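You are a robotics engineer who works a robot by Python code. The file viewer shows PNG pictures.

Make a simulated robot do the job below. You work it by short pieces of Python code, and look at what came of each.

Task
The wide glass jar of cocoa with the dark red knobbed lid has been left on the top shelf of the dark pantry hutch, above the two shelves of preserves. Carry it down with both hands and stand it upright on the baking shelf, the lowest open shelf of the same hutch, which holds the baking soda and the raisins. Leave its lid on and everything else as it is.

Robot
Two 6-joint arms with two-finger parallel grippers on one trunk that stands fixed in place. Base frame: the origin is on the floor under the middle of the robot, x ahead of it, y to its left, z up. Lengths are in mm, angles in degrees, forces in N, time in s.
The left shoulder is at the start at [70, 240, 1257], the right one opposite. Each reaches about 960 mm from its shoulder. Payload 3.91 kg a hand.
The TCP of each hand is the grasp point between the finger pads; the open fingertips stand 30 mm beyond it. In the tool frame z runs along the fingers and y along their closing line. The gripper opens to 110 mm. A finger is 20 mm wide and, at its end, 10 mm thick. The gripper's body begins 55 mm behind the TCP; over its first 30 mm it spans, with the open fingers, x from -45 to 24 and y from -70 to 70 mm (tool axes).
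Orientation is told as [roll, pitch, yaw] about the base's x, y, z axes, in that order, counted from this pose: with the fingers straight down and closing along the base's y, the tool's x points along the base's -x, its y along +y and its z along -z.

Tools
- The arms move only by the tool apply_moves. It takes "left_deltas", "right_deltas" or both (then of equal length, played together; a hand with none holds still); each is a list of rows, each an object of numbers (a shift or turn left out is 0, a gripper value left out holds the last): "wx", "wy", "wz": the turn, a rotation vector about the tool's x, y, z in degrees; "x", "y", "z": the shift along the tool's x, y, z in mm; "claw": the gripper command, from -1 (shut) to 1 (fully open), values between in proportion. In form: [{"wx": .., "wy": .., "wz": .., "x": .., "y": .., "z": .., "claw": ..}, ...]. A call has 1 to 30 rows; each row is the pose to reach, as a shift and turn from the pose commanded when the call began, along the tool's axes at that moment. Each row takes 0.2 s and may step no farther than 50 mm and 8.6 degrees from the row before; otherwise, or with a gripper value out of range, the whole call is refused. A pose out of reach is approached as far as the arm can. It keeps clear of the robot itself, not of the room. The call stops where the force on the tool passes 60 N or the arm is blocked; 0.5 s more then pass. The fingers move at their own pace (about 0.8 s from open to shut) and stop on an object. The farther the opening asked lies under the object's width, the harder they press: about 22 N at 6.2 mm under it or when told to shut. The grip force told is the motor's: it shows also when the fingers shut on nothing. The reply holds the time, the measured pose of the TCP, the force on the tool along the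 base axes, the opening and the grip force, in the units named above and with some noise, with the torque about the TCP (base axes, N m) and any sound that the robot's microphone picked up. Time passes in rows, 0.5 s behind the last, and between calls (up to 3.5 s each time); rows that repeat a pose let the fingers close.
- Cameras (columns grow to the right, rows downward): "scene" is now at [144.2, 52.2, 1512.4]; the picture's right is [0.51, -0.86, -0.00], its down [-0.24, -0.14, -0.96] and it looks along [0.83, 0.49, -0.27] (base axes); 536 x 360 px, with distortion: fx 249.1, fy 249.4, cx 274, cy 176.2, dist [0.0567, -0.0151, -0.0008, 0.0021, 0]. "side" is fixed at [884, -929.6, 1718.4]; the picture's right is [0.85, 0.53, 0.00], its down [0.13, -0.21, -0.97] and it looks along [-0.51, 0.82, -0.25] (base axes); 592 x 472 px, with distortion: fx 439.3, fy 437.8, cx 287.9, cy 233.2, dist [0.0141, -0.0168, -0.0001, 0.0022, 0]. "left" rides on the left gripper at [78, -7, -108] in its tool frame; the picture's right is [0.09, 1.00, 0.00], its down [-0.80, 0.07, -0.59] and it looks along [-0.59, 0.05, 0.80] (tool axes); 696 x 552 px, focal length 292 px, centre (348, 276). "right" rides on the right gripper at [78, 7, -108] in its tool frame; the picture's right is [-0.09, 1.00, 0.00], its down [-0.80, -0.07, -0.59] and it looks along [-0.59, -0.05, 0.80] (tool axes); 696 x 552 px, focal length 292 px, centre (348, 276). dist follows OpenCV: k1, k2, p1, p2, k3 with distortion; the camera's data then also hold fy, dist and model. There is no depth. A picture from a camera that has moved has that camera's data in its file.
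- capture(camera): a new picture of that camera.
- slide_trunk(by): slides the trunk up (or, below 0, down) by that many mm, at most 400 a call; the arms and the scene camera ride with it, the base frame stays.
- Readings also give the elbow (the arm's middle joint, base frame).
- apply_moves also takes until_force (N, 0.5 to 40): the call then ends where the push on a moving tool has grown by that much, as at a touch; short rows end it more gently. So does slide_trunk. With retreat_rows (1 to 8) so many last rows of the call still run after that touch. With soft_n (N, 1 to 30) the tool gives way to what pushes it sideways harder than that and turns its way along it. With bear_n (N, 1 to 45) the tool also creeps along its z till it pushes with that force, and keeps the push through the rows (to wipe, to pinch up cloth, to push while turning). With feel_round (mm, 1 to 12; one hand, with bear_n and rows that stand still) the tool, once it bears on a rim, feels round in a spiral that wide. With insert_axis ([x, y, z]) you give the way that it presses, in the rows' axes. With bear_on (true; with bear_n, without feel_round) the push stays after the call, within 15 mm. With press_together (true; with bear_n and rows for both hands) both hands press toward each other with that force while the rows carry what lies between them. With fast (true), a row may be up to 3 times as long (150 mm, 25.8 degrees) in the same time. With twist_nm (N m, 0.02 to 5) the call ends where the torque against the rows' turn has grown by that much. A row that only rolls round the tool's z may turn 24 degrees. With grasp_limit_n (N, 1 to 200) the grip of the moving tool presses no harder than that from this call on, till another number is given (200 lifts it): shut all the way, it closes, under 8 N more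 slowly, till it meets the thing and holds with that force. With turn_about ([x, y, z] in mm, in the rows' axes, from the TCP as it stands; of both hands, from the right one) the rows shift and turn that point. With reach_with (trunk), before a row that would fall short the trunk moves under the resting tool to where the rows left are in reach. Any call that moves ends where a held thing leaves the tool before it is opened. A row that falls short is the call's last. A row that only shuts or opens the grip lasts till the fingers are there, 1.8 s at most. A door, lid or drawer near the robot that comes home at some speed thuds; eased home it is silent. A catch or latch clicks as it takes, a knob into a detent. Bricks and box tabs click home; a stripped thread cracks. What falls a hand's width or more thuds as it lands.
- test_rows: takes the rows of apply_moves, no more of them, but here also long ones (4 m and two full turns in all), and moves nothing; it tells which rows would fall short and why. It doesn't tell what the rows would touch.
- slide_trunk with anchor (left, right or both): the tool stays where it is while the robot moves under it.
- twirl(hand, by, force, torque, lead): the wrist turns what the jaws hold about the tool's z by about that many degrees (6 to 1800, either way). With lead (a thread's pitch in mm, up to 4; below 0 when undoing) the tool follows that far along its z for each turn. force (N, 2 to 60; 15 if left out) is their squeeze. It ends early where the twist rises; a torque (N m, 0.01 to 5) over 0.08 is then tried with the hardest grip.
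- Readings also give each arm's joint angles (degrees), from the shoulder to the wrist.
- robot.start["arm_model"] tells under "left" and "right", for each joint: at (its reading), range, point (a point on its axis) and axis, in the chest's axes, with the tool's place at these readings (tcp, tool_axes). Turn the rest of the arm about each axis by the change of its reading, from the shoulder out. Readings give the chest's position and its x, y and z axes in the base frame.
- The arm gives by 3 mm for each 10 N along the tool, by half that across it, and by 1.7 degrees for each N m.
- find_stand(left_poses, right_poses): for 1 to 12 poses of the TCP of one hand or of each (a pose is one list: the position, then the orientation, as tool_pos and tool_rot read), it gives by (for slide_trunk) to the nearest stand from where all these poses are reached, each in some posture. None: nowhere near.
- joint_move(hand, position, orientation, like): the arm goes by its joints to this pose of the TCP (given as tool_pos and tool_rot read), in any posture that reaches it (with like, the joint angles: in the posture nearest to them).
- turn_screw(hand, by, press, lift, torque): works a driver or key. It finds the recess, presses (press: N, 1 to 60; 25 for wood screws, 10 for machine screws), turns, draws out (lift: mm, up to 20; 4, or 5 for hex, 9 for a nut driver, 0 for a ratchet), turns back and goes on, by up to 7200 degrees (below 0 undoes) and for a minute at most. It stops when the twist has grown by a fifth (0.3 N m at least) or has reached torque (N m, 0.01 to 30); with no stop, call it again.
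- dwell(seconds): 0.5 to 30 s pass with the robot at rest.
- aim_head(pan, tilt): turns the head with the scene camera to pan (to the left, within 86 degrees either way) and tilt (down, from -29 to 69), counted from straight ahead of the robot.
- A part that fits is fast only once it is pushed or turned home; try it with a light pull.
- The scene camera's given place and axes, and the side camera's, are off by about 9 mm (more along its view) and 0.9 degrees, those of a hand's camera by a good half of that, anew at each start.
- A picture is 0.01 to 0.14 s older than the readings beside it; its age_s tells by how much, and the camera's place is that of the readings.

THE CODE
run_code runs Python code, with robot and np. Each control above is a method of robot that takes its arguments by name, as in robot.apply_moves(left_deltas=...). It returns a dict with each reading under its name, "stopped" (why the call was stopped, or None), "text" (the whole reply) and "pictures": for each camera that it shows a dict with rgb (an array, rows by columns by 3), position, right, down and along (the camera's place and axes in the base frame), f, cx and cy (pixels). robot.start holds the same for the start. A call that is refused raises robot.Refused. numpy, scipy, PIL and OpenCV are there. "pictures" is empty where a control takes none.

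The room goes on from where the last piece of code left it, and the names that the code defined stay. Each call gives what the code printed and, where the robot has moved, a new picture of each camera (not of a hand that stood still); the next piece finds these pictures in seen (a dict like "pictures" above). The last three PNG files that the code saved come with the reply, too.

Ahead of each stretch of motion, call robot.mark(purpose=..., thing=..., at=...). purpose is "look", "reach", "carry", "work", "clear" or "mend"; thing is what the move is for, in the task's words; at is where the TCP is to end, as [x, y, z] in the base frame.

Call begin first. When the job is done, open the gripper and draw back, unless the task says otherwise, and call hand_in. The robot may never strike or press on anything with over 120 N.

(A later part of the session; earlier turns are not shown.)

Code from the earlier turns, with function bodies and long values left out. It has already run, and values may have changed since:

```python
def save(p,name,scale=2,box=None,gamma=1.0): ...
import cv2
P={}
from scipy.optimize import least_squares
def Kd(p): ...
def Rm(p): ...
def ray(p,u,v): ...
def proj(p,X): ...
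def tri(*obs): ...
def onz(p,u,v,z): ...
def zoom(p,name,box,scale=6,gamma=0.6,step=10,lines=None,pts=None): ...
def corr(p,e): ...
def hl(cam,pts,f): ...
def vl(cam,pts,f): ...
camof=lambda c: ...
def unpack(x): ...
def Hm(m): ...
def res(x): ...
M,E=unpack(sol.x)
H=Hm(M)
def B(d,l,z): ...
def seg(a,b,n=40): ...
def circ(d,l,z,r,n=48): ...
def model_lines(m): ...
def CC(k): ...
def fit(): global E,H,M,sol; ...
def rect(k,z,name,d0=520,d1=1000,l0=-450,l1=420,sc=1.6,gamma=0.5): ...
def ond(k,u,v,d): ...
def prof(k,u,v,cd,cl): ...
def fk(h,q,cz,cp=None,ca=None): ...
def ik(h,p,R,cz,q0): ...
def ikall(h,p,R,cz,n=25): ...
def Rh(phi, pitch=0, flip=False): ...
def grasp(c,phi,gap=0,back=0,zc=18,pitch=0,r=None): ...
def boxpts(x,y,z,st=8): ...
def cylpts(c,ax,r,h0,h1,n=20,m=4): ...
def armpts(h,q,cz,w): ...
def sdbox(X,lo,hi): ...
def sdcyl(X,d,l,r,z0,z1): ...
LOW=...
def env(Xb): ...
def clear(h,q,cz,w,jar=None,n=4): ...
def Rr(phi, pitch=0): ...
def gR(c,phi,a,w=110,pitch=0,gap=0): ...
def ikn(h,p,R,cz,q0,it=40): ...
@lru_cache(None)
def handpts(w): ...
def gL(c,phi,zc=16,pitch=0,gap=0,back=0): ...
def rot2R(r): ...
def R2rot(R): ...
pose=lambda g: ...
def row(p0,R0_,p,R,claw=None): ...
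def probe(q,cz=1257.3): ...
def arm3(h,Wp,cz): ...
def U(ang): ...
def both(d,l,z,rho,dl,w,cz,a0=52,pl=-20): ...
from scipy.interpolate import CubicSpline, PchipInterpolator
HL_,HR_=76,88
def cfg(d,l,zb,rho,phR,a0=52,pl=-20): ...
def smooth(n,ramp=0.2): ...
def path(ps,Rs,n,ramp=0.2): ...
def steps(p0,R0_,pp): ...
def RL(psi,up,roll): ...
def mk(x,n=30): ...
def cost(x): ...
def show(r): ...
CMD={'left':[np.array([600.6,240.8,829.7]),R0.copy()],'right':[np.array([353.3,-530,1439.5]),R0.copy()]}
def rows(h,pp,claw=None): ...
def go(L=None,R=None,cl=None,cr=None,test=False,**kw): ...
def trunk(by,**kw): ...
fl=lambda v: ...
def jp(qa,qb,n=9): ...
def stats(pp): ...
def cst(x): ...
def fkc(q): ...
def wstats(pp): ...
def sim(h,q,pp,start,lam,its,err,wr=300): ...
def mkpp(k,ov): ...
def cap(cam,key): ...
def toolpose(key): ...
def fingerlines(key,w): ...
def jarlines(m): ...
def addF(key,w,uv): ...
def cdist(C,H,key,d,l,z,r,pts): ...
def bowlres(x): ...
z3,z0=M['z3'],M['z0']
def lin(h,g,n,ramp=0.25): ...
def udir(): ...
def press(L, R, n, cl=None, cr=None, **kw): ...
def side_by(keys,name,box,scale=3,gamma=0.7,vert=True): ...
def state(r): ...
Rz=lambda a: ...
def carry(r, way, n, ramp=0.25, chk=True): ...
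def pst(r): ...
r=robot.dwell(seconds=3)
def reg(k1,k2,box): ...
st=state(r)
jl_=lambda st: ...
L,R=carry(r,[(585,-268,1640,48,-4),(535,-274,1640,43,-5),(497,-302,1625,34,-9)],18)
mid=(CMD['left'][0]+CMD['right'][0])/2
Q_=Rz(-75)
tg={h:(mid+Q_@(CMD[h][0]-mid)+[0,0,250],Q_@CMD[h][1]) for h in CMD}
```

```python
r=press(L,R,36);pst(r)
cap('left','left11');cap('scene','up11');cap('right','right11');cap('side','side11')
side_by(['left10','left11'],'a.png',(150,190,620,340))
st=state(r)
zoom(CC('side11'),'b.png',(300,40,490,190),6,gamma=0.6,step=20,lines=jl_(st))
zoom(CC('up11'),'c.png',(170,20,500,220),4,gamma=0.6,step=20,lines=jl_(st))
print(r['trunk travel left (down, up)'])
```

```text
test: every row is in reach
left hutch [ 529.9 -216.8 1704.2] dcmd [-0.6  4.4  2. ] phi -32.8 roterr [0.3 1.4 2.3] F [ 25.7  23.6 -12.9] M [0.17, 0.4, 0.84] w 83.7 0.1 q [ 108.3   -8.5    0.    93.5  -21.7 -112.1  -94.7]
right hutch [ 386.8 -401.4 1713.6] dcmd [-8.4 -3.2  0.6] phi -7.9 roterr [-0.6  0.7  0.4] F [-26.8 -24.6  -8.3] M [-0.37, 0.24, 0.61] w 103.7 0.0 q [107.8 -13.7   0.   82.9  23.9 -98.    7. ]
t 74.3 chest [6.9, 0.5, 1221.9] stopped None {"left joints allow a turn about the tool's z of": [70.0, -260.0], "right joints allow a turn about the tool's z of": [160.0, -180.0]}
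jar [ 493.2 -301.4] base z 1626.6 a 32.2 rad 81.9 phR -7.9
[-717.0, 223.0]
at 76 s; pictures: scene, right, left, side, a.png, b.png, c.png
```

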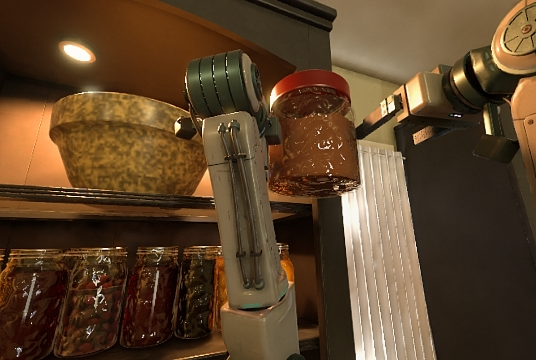

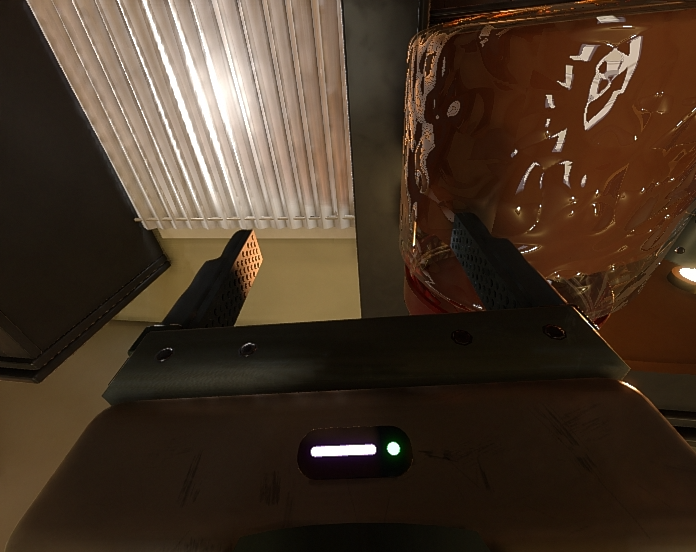

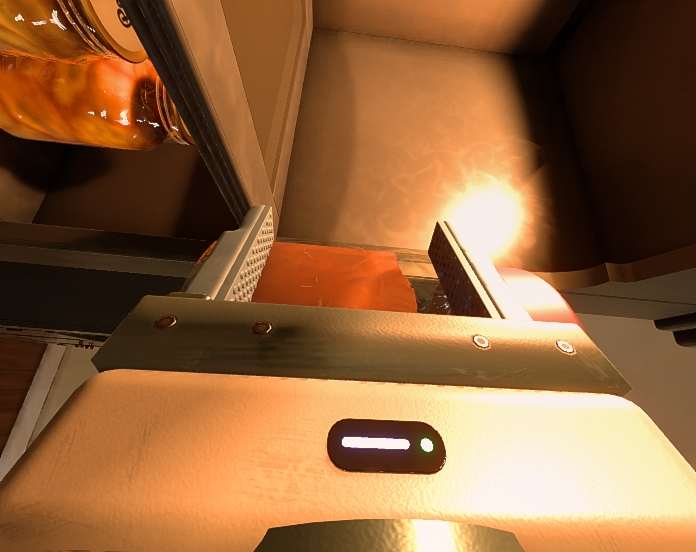

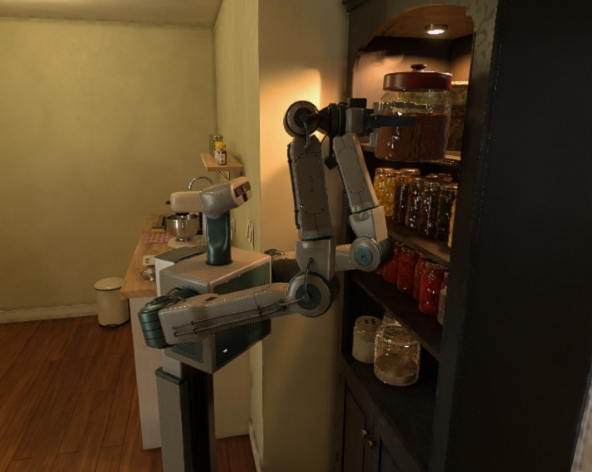

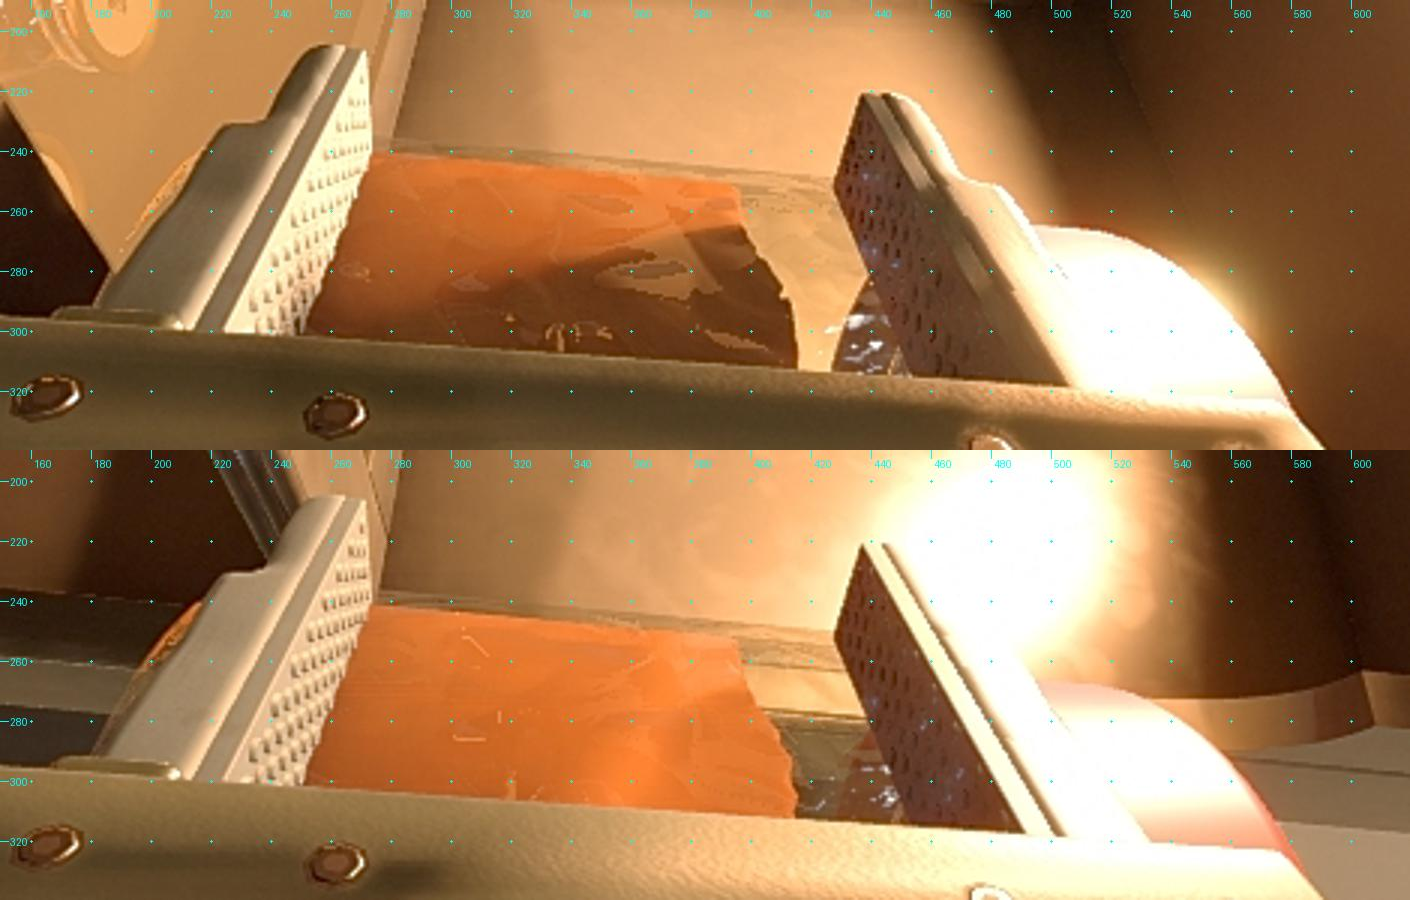

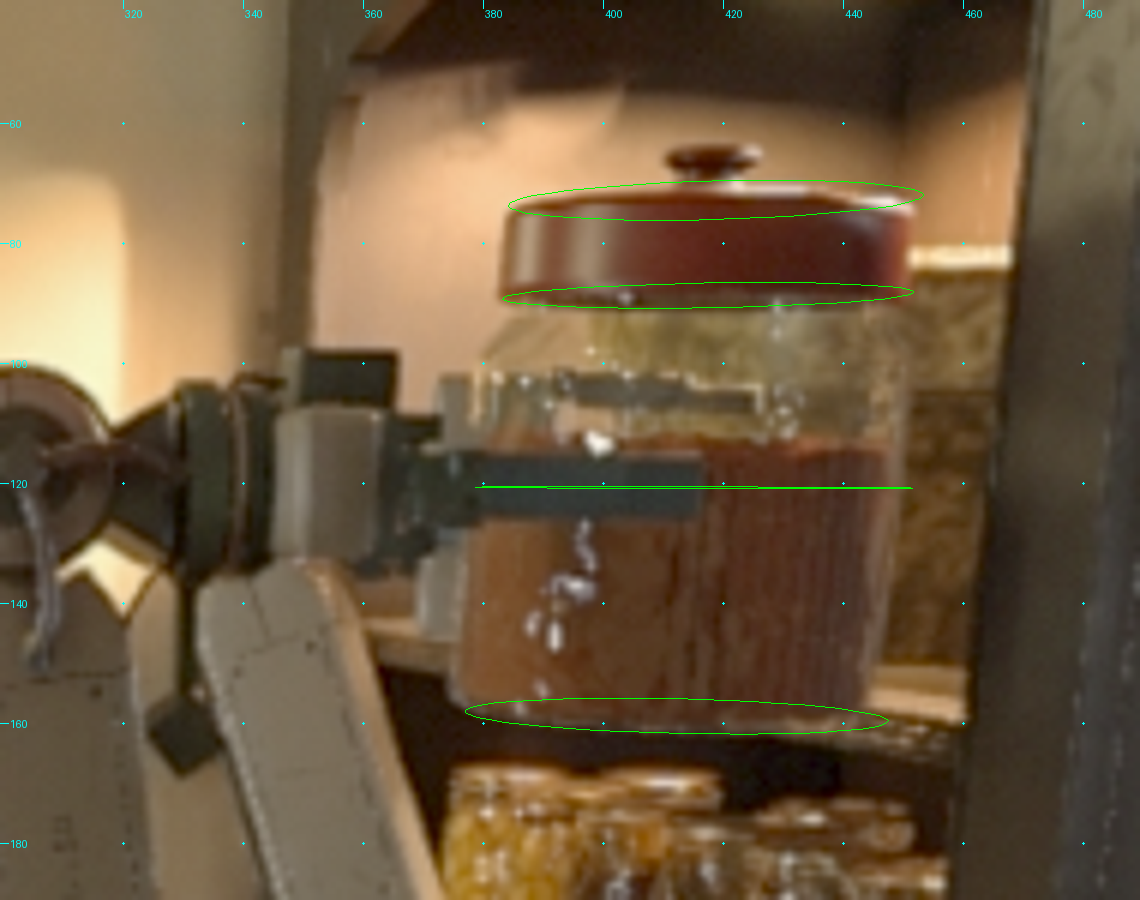

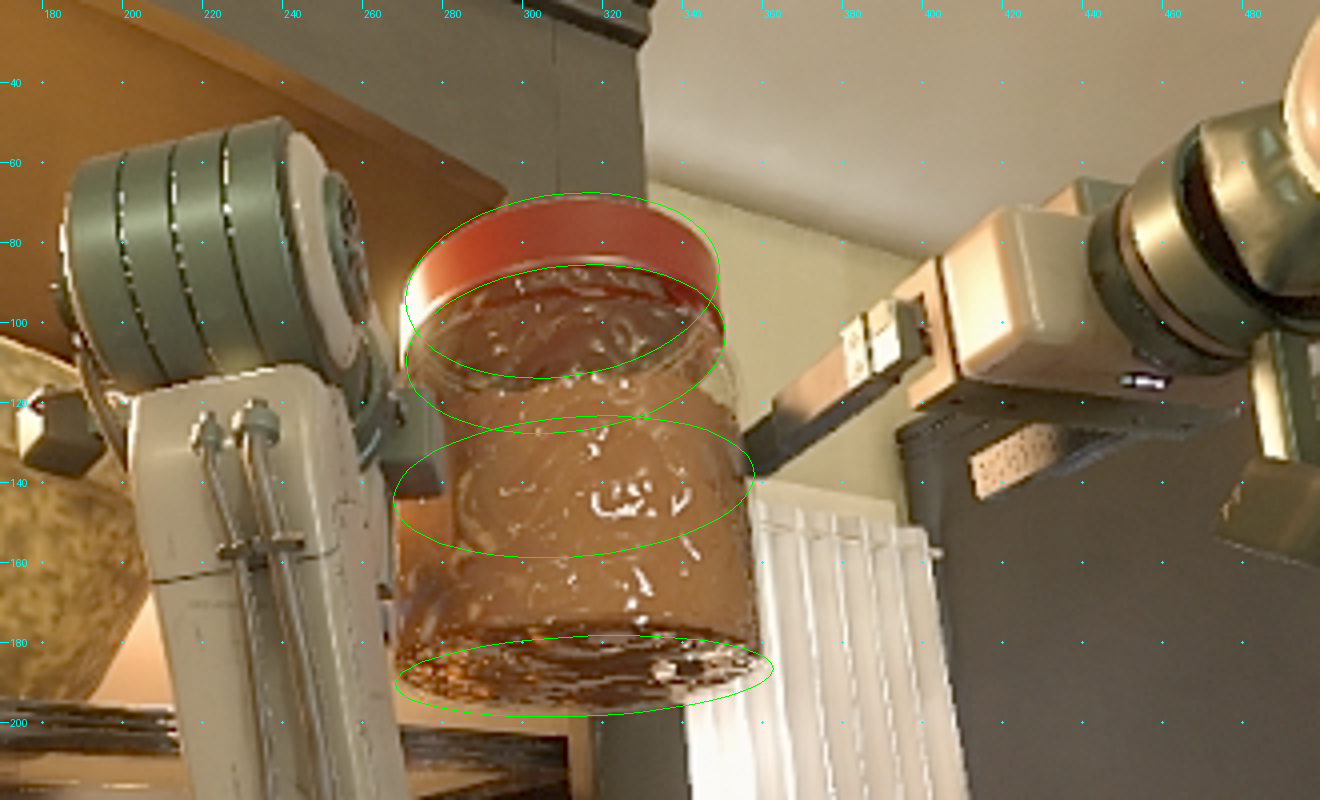

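```python
r=trunk(-400)
ok=lambda r:np.linalg.norm(r['left_force'][:2])>28 and r['left_force'][2]+r['right_force'][2]<-18 and not r['stopped']
if ok(r):
    r=trunk(-315);pst(r)
    cap('left','left12');cap('scene','up12');cap('right','right12');cap('side','side12')
    side_by(['left11','left12'],'a.png',(150,190,620,340))
```

```text
left hutch [ 530.8 -217.  1303.4] dcmd [0.3 4.2 1.2] phi -32.9 roterr [0.4 1.3 2.2] F [ 26.4  24.4 -13.4] M [0.24, 0.43, 0.84] w 83.7 0.0 q [ 108.    -8.6    0.    93.6  -21.6 -111.9  -94.8]
right hutch [ 384.5 -401.1 1314.7] dcmd [-10.6  -2.9   1.7] phi -7.7 roterr [-0.6  0.5  0.6] F [-26.1 -23.3  -8.9] M [-0.3, 0.23, 0.65] w 103.8 0.1 q [107.4 -13.6   0.   83.1  24.1 -97.7   6.9]
t 81.0 chest [5.4, 1.1, 823.7] stopped None {}
left hutch [ 529.8 -216.5  987.8] dcmd [-0.7  4.7  0.6] phi -32.9 roterr [0.3 1.4 2.2] F [ 24.6  22.6 -13.4] M [0.26, 0.4, 0.75] w 83.7 0.2 q [ 108.1   -8.5    0.    93.3  -21.4 -111.8  -94.7]
right hutch [ 385.6 -399.5  999.2] dcmd [-9.6 -1.3  1.2] phi -7.6 roterr [-0.7  0.6  0.7] F [-24.5 -22.6  -8.9] M [-0.36, 0.2, 0.6] w 104.3 0.0 q [107.6 -13.6   0.   82.8  24.2 -97.5   6.8]
t 85.8 chest [3.2, 0.5, 506.6] stopped None {}
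jar [ 493. -301.] base z 911.2 a 30.6 rad 82.0 phR -7.6
at 86 s; pictures: scene, right, left, side, a.png
```

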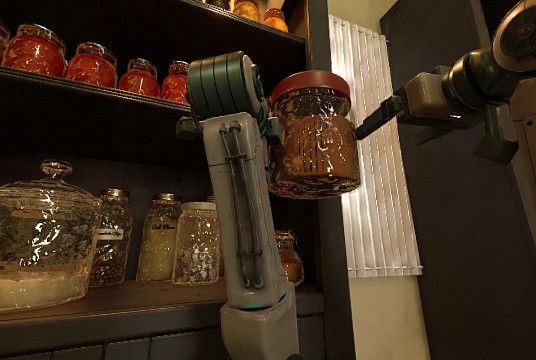

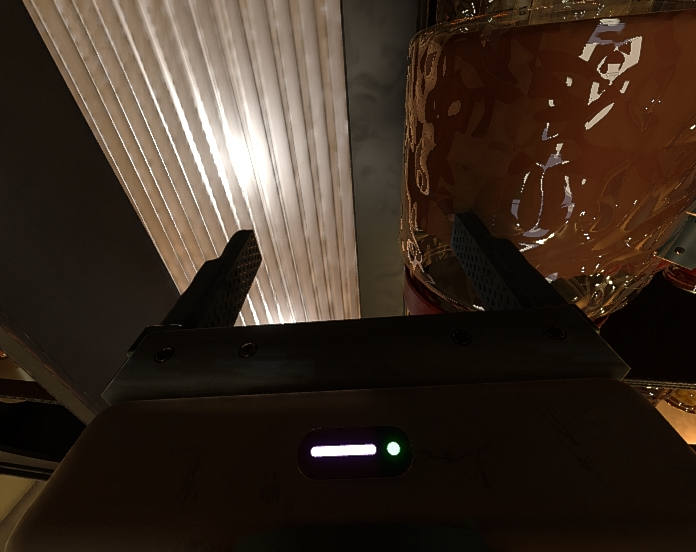

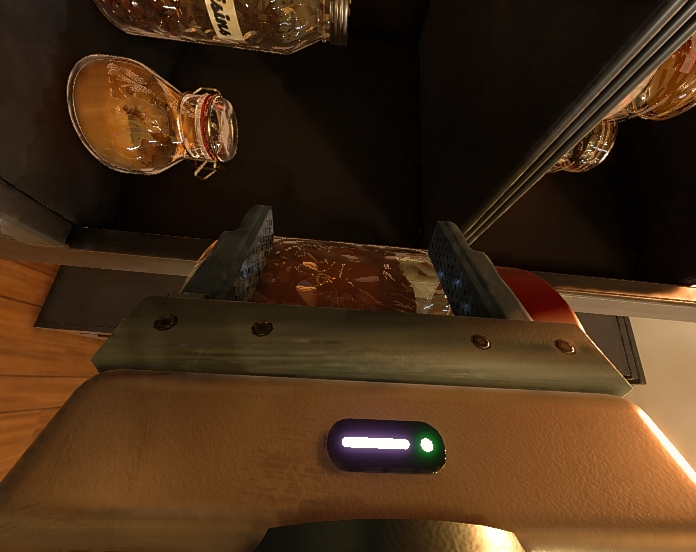

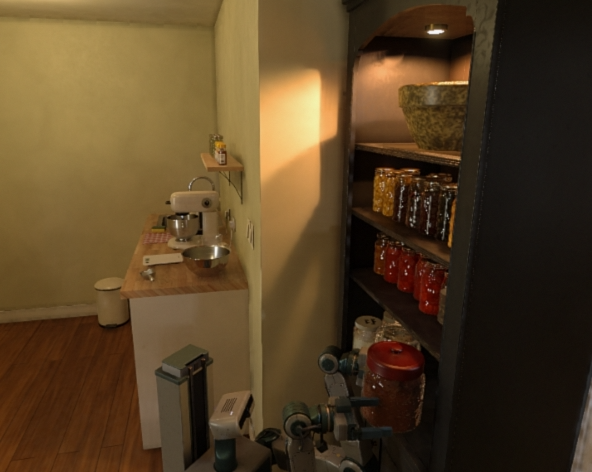

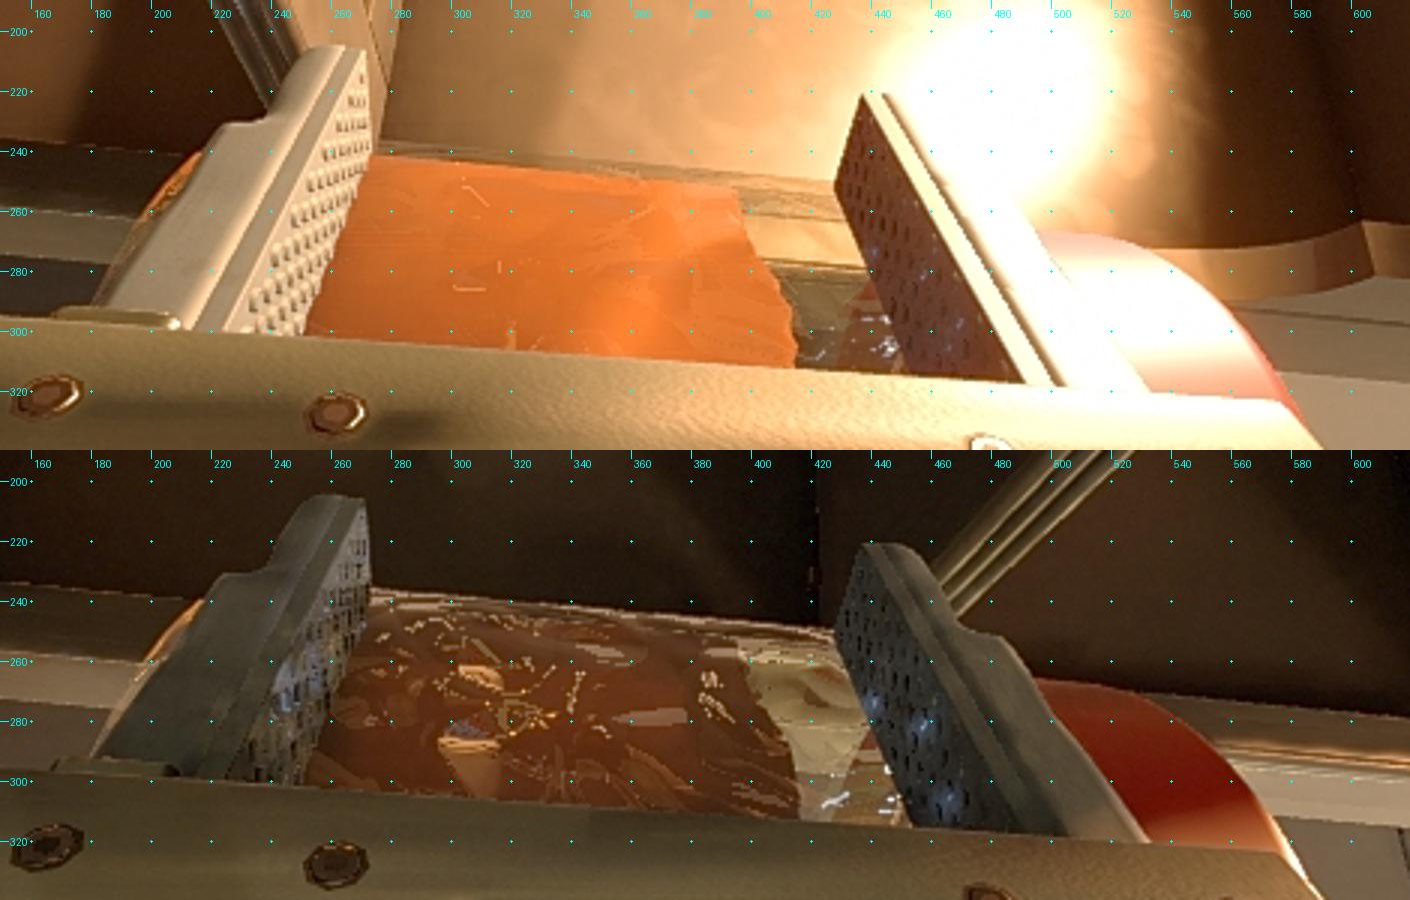

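```python
hj=[circ(728,-343,z0+h,51) for h in(0,25,50)]
zoom(CC('left12'),'a.png',(0,0,340,290),4,gamma=0.4,step=20,lines=model_lines(M)+hj+[seg((M['df']+M['tf'],M['lr'],z0),(M['df']+M['tf'],0,z0))])
zoom(CC('up12'),'b.png',(0,140,380,360),3.5,gamma=0.45,step=20,lines=[seg((M['df'],M['lr'],z0),(M['df'],200,z0)),seg((M['df'],M['lr'],z0),(M['df'],M['lr'],1000))]+hj+[circ(d,l,z0,r_) for d,l,r_,_ in [LOW['oats'],LOW['bigjar'],LOW['raisins']]])
zoom(CC('down1'),'c.png',(230,110,370,230),8,gamma=0.5,step=20,lines=hj+[circ(d,l,z0,r_) for d,l,r_,_ in [LOW['oats'],LOW['raisins']]])
```

```text
at 86 s; pictures: a.png, b.png, c.png
```

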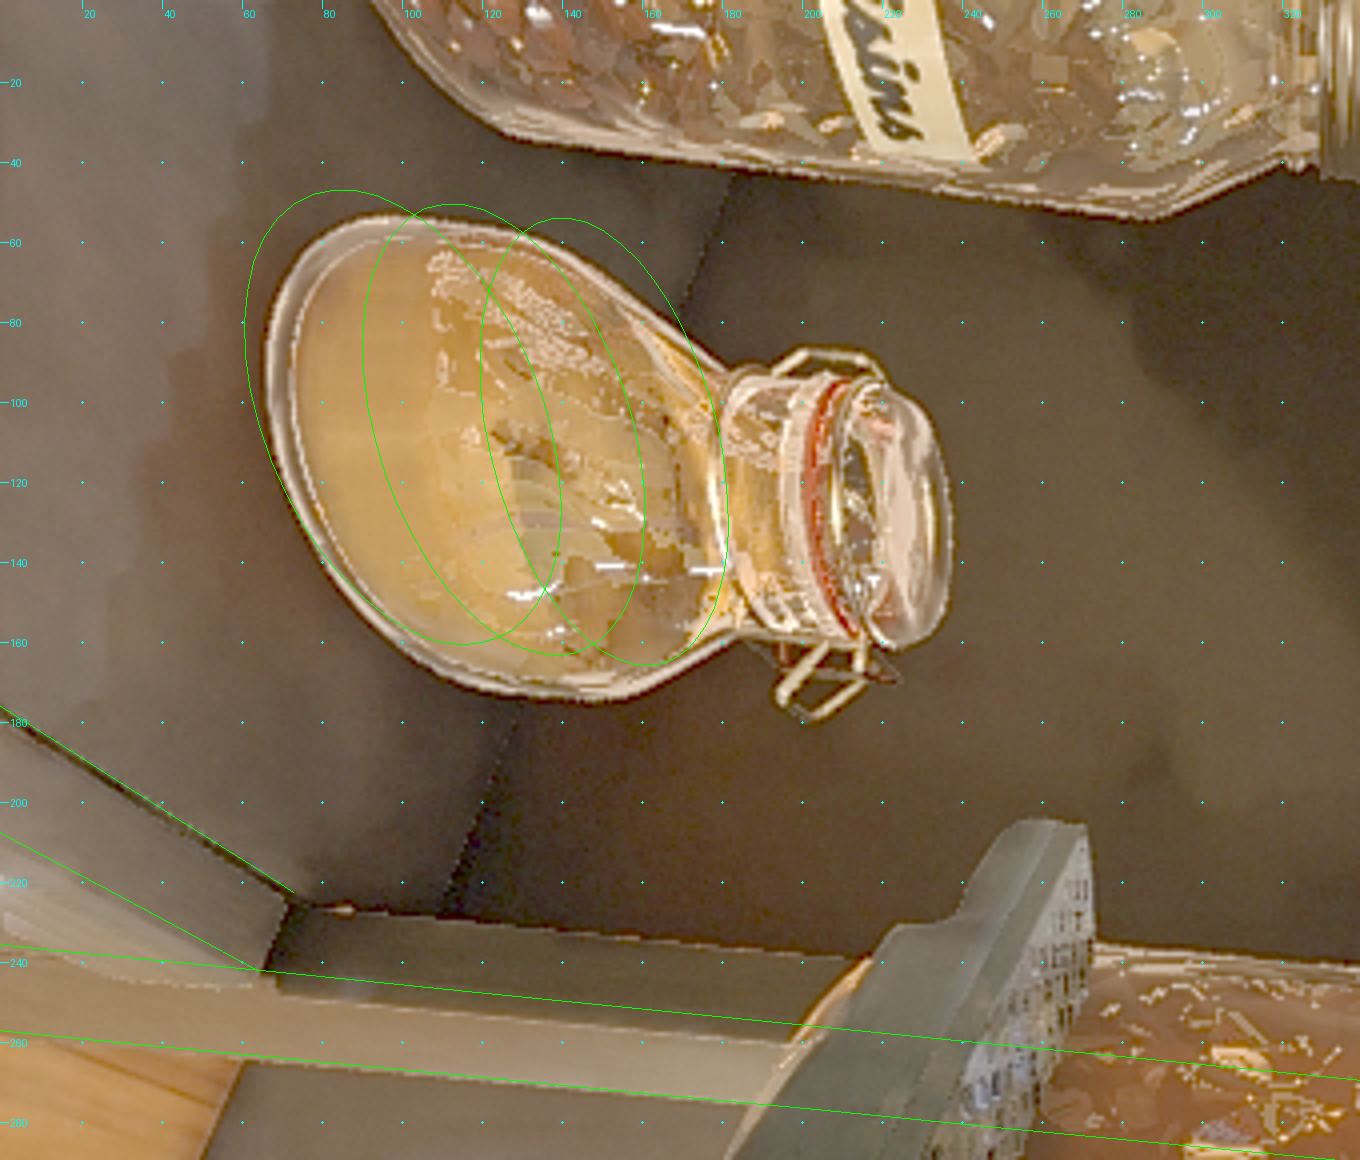

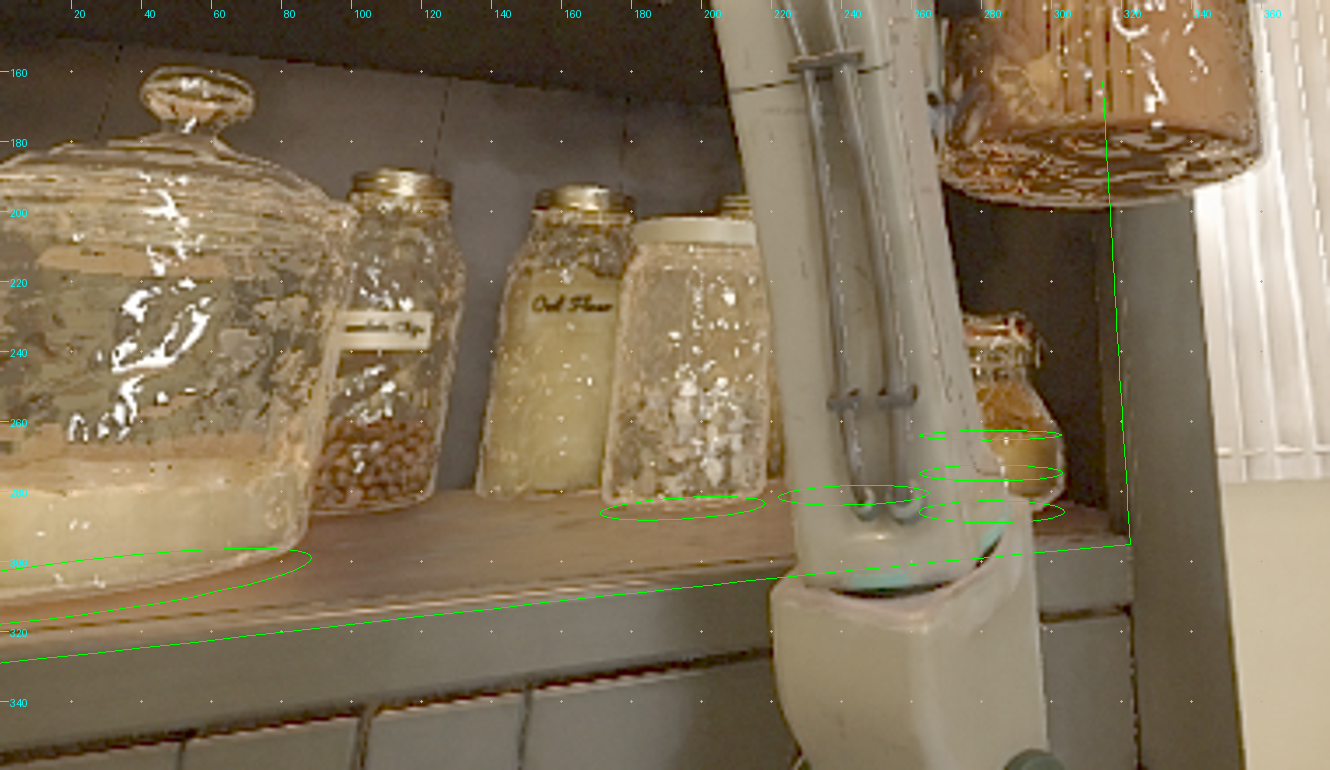

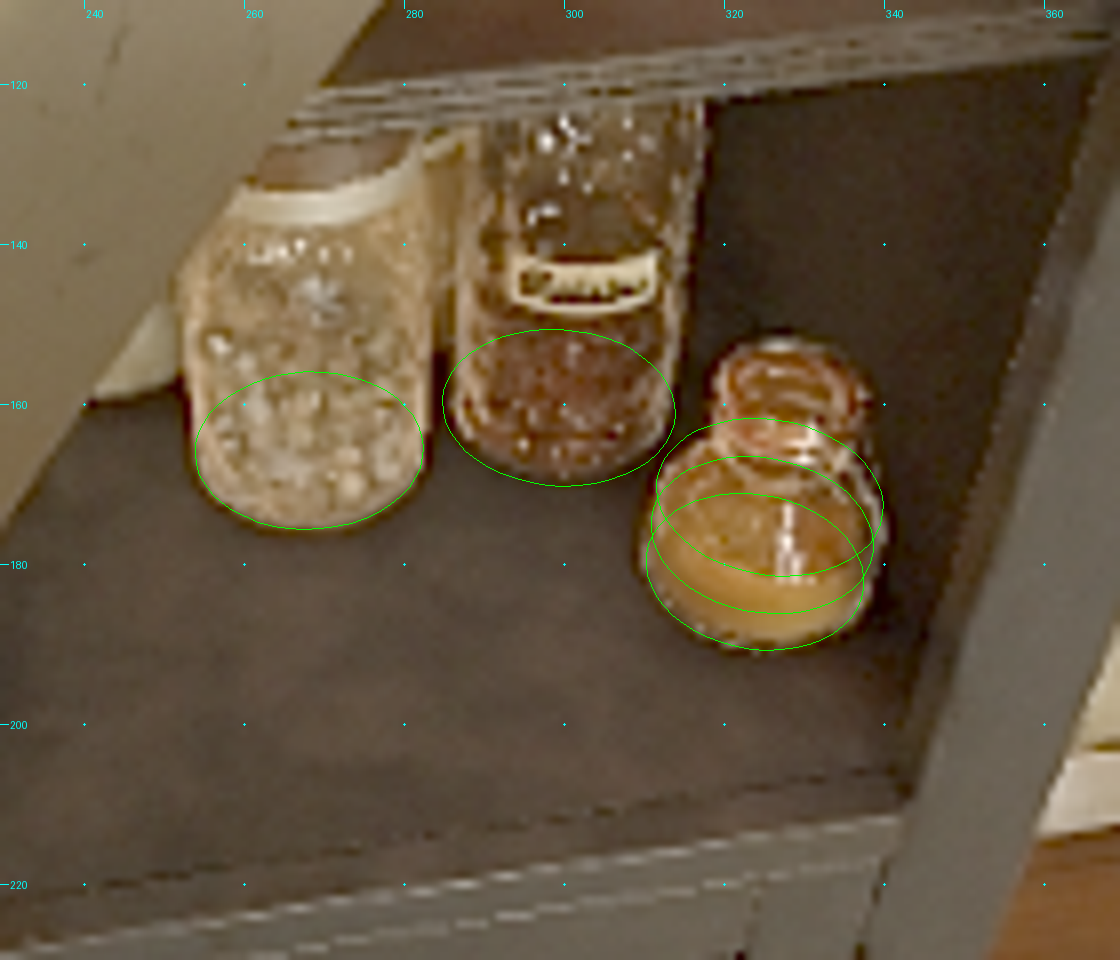

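```python
def hres(x):
    out=[]
    for k,u_,v_,sg in[('left12',108,54,1),('left12',135,174,-1),('down1',309,178,1),('down1',341,177,-1),('up12',303.5,272,-1)]:
        o,w=ray(CC(k),u_,v_);o=H@o;w=H@w;a=x[:2]-o[:2];out.append((a[0]*w[1]-a[1]*w[0])/np.hypot(w[0],w[1])-sg*x[2])
    return out
o=least_squares(hres,[728,-343,51]);print(o.x,o.fun);LOW['small']=(*o.x,130)
print([ond('up12',u_,v_,M['df']+3) for u_,v_ in[(40,318),(120,311),(215,301.5),(318,292)]])
print(H@tri((CC('left12'),72,224),(CC('left0'),261,265.5))[0],H@tri((CC('left12'),72,224),(CC('down1'),341,205.5),(CC('up12'),316.5,291))[0])
```

```text
[ 708.1 -333.2   52.9] [-1.3  1.   1.3 -2.9  2. ]
[array([584.6,  73.7, 732.5]), array([584.6, -16.1, 730.7]), array([ 584.6, -152.4,  730.3]), array([ 584.6, -353.9,  730.9])]
[ 601.5 -362.   724.6] [ 600.3 -360.6  729.2]
at 86 s; pictures: none, as the robot has not moved
```

```python
Cc={k:CC(k) for k in P}
def hres2(x):
    d,l,rr,z=x
    return cdist(Cc,H,'left0',d,l,z,rr,[(326,305),(345,296),(365,293.5),(390,299),(406,310)])+cdist(Cc,H,'left12',d,l,z,rr,[(65.5,95),(72,128),(90,157),(75,62)])+cdist(Cc,H,'down1',d,l,z,rr,[(312,186),(325,191),(337,186)])+cdist(Cc,H,'right0',d,l,z,rr,[(614,214),(625,207.5)])
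o=least_squares(hres2,[720,-340,50,735]);print(o.x,o.fun)
M['z0']=z0=729.;LOW['small']=(716,-336,54,130)
def state(r):
    pl,Rl=np.array(r['left_tool_pos']),rot2R(r['left_tool_rot']);pr_,Rr_=np.array(r['right_tool_pos']),rot2R(r['right_tool_rot'])
    cj=pl+Rl@np.array([-91,0,13]);cp=pr_+Rr_@np.array([0,r['right_grip_width']/2+9,29])
    v=H@(cj-cp);zb=((cj[2]-76.5)+(cp[2]-87.5))/2
    return dict(c=H@cj,cp=cp,zb=zb,a=np.degrees(np.arctan2(v[1],v[0])),rad=np.hypot(*v[:2]),pl=pl,pr=pr_,phR=np.degrees(np.arctan2(*(H@Rr_[:,2])[1::-1])))
pst(r)
for tg in[(615,-243,z0,60,18),(615,-243,z0,63,20),(615,-240,z0,66,22),(620,-238,z0,68,22),(610,-245,z0,58,18),(612,-240,z0,55,14)]:
    L,R=carry(r,[tg],1)
    A=arm3('right',R[0][0]-190*R[0][1][:,2],506);A2=arm3('left',L[0][0]-190*L[0][1][:,2],506);print('     margin R',A['mar'].round(1),'L',A2['mar'].round(1))
```

```text
[ 711.1 -336.3   49.5  739.7] [-1.5 -0.9 -0.4 -0.2  0.6 -0.4  1.1  2.2 -0.3  0.5 -0.6  0.  -1.2  1.1]
jar [ 491.3 -299.9] base z 911.2 a 31.8 rad 81.1 phR -7.6
[ 615. -243.  729.   60.   18.] jar [(0, 'base'), (1, 'small')] | L q2,q6 [  -7.7 -100.9] [(19.6, 'finger', 'base')] | R [-22.9 -76.7] [(-7.1, 'finger', 'sideR')]
     margin R -7.8 L 64.0
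[ 615. -243.  729.   63.   20.] jar [(0, 'base'), (1, 'small')] | L q2,q6 [-10.1 -98.9] [(19.6, 'finger', 'base')] | R [-22.2 -75.8] [(-6.4, 'finger', 'sideR')]
     margin R -1.6 L 54.3
[ 615. -240.  729.   66.   22.] jar [(0, 'base'), (3, 'small')] | L q2,q6 [-12.  -97.1] [(19.6, 'finger', 'base')] | R [-21.9 -75.1] [(-9.0, 'finger', 'sideR')]
     margin R 1.5 L 46.4
[ 620. -238.  729.   68.   22.] jar [(0, 'base'), (1, 'small')] | L q2,q6 [-12.3 -96. ] [(19.6, 'finger', 'base')] | R [-22.2 -74.1] [(-9.9, 'finger', 'sideR')]
     margin R -0.8 L 45.8
[ 610. -245.  729.   58.   18.] jar [(0, 'base'), (4, 'small')] | L q2,q6 [  -7.2 -102.1] [(19.6, 'finger', 'base')] | R [-22.7 -77.7] [(-6.5, 'finger', 'sideR')]
     margin R -5.6 L 65.3
[ 612. -240.  729.   55.   14.] jar [(0, 'base'), (6, 'small')] | L q2,q6 [  -3.6 -104.6] [(18.5, 'elbow', 'base')] | R [-24.8 -79. ] [(-11.7, 'finger', 'sideR')]
     margin R -22.2 L 80.0
at 86 s; pictures: none, as the robot has not moved
```

```python
LOW['small']=(711,-336,53,130)
def carry(r,way,n,ramp=0.25,chk=True,dw=0):
    st=state(r);u=st['pl']-st['pr'];u[2]=0;u/=np.linalg.norm(u)
    CMD['left'][0]=st['pl']-5*u;CMD['right'][0]=st['pr']+8*u
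    W=np.array([[st['c'][0],st['c'][1],st['zb'],st['a'],st['phR']]]+list(way),float)
    dd=np.linalg.norm(np.diff(W,axis=0)*[1,1,1,2,2],axis=1);tt=np.r_[0,np.cumsum(dd)]/dd.sum()
    S=PchipInterpolator(tt,W)(np.minimum(smooth(n,ramp),1));c0=B(*W[0,:3]);L=[];R=[]
    qL=np.array(r['left_joint angles']);qR=np.array(r['right_joint angles']);cz=r['chest position'][2];w=r['right_grip_width']
    for i,x in enumerate(S):
        Q1=Rz(x[3]-W[0,3]);Q2=Rz(x[4]-W[0,4]);c1=B(*x[:3]);k=dw*(i+1)/n
        pl=c1+Q1@(st['pl']-c0);pr_=c1+Q1@(st['cp']-c0)+Q2@(st['pr']-st['cp']-CMD['right'][1][:,1]*k/2)
        L.append((pl-5*Q1@u,Q1@CMD['left'][1]));R.append((pr_+8*Q1@u,Q2@CMD['right'][1]))
        if chk and (i%3==2 or i==n-1):
            qL,_=ikn('left',pl,L[-1][1],cz,qL);qR,_=ikn('right',pr_,R[-1][1],cz,qR)
            O=env(cylpts(c1,np.array([0,0,1.]),82,0,200,90,20))
            print(x,'jar',sorted((round(float(v.min())),k) for k,v in O.items())[:2],'| L',qL[[1,5]],clear('left',qL,cz,84,None,2),'| R',qR[[1,5]],arm3('right',R[-1][0]-190*R[-1][1][:,2],cz)['mar'].round(),clear('right',qR,cz,w+k,None,1))
    return L,R
for tg in[(615,-229,z0,58,40),(615,-229,z0,60,42),(615,-229,z0,58,45),(622,-223,z0,62,44),(622,-223,z0,58,46),(630,-217,z0,62,46)]:
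    L,R=carry(r,[tg],1,dw=-90)
print()
L,R=carry(r,[(505,-292,840,37,13),(542,-265,775,46,30)],28,dw=-90)
```

```text
[ 615. -229.  729.   58.   40.] jar [(0, 'base'), (9, 'small')] | L [  -4.  -104.3] [(19.6, 'finger', 'base'), (20.7, 'elbow', 'base')] | R [-22.4 -79.9] -5.0 [(17.3, 'finger', 'stileR')]
[ 615. -229.  729.   60.   42.] jar [(0, 'base'), (9, 'small')] | L [  -5.7 -102.9] [(19.6, 'finger', 'base'), (28.0, 'body', 'base')] | R [-21.8 -79.9] 0.0 [(13.3, 'finger', 'stileR')]
[ 615. -229.  729.   58.   45.] jar [(0, 'base'), (9, 'small')] | L [  -4.  -104.3] [(19.6, 'finger', 'base'), (20.7, 'elbow', 'base')] | R [-21.3 -80.6] 5.0 [(14.2, 'finger', 'stileR')]
[ 622. -223.  729.   62.   44.] jar [(0, 'base'), (9, 'small')] | L [  -5.3 -102.3] [(19.6, 'finger', 'base'), (25.7, 'body', 'base')] | R [-22.1 -79.2] -2.0 [(4.4, 'body', 'sideR')]
[ 622. -223.  729.   58.   46.] jar [(0, 'base'), (9, 'small')] | L [  -2.  -104.9] [(9.8, 'elbow', 'base'), (19.3, 'body', 'base')] | R [-21.9 -80.1] 0.0 [(5.3, 'body', 'sideR')]
[ 630. -217.  729.   62.   46.] jar [(0, 'base'), (9, 'small')] | L [  -3.1 -102.9] [(16.0, 'elbow', 'base'), (19.6, 'body', 'base')] | R [-22.4 -78.8] -5.0 [(-7.6, 'body', 'stileR')]

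[ 491.6 -299.9  905.1   32.1   -5.7] jar [(27, 'stileR'), (29, 'z1')] | L [  -7.9 -111. ] [(55.8, 'elbow', 'base'), (63.3, 'finger', 'z1')] | R [-14.  -96.6] 60.0 [(157.9, 'finger', 'stileR')]
[ 493.3 -299.1  890.2   33.    -1.3] jar [(26, 'stileR'), (27, 'z1')] | L [  -8.4 -111.5] [(56.1, 'elbow', 'base'), (74.8, 'finger', 'z1')] | R [-13.6 -95.5] 62.0 [(155.2, 'finger', 'stileR')]
[ 497.  -296.9  870.2   34.4    4.5] jar [(25, 'stileR'), (26, 'z1')] | L [  -9.2 -111.9] [(56.6, 'elbow', 'base'), (79.0, 'fore', 'base')] | R [-13.2 -93.7] 64.0 [(143.8, 'finger', 'sideR')]
[ 501.9 -293.9  850.9   36.    10. ] jar [(23, 'stileR'), (35, 'z1')] | L [  -9.8 -112.1] [(57.6, 'elbow', 'base'), (80.1, 'fore', 'base')] | R [-13.1 -91.9] 63.0 [(129.9, 'finger', 'sideR')]
[ 507.5 -290.4  832.4   37.8   15.1] jar [(21, 'stileR'), (50, 'z1')] | L [ -10.5 -111.9] [(59.1, 'elbow', 'base'), (81.7, 'fore', 'base')] | R [-13.3 -90.3] 62.0 [(117.7, 'finger', 'sideR')]
[ 515.5 -284.8  814.5   39.9   19.9] jar [(20, 'stileR'), (54, 'sideR')] | L [ -10.8 -111.5] [(59.4, 'elbow', 'base'), (81.9, 'fore', 'base')] | R [-14.  -88.8] 57.0 [(105.1, 'finger', 'stileR')]
[ 525.7 -277.3  797.2   42.3   24.4] jar [(19, 'stileR'), (57, 'sideR')] | L [ -10.7 -111. ] [(58.0, 'elbow', 'base'), (80.4, 'fore', 'base')] | R [-15.  -87.6] 49.0 [(91.8, 'finger', 'stileR')]
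[ 535.8 -269.6  782.9   44.6   28.1] jar [(21, 'stileR'), (52, 'small')] | L [ -10.5 -110.3] [(55.7, 'elbow', 'base'), (76.4, 'finger', 'base')] | R [-16.3 -86.6] 41.0 [(80.6, 'finger', 'stileR')]
[ 541.4 -265.5  775.8   45.9   29.8] jar [(22, 'stileR'), (47, 'base')] | L [ -10.3 -109.9] [(54.3, 'elbow', 'base'), (68.7, 'finger', 'base')] | R [-17.1 -86.4] 34.0 [(77.7, 'finger', 'stileR')]
[ 542. -265.  775.   46.   30.] jar [(23, 'stileR'), (46, 'base')] | L [ -10.2 -109.9] [(54.1, 'elbow', 'base'), (67.8, 'finger', 'base')] | R [-17.3 -86.5] 33.0 [(78.6, 'finger', 'stileR')]
at 86 s; pictures: none, as the robot has not moved
```

```python
claw=lambda w:2*w/110-1
robot.mark(purpose="carry",thing="wide glass jar of cocoa",at=fl(gR((613,-231,z0+HR_),44,59,16)[0]))
L,R=carry(r,[(505,-292,840,37,13)],14,ramp=0.15,dw=-44,chk=False)
r=press(L,R,38,cr=[claw(110-45*(i+1)/14) for i in range(14)]);pst(r)
cap('left','left13');side_by(['left12','left13'],'a.png',(150,190,620,340))
```

```text
test: every row is in reach
left hutch [ 533.4 -204.4  916.8] dcmd [0.2 5.2 0.2] phi -27.8 roterr [0.4 1.4 2.2] F [ 26.4  30.9 -13.8] M [0.36, 0.49, 0.54] w 84.2 0.1 q [  98.6  -11.4    0.   105.7  -30.9 -112.9 -100.3]
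right hutch [ 420.  -389.3  926.9] dcmd [ -5.4 -10.6  -1.1] phi 12.5 roterr [-0.5  0.3  0.2] F [-26.3 -30.3  -7.8] M [-0.39, -0.01, 0.67] w 66.2 0.0 q [ 96.3 -12.6   0.   87.   44.8 -91.5   2.6]
t 89.1 chest [3.3, 0.5, 506.5] stopped None {"left joints allow a turn about the tool's z of": [70.0, -270.0], "right joints allow a turn about the tool's z of": [170.0, -170.0]}
jar [ 502.4 -290.9] base z 839.7 a 38.9 rad 81.2 phR 12.5
at 89 s; pictures: scene, right, left, side, a.png
```

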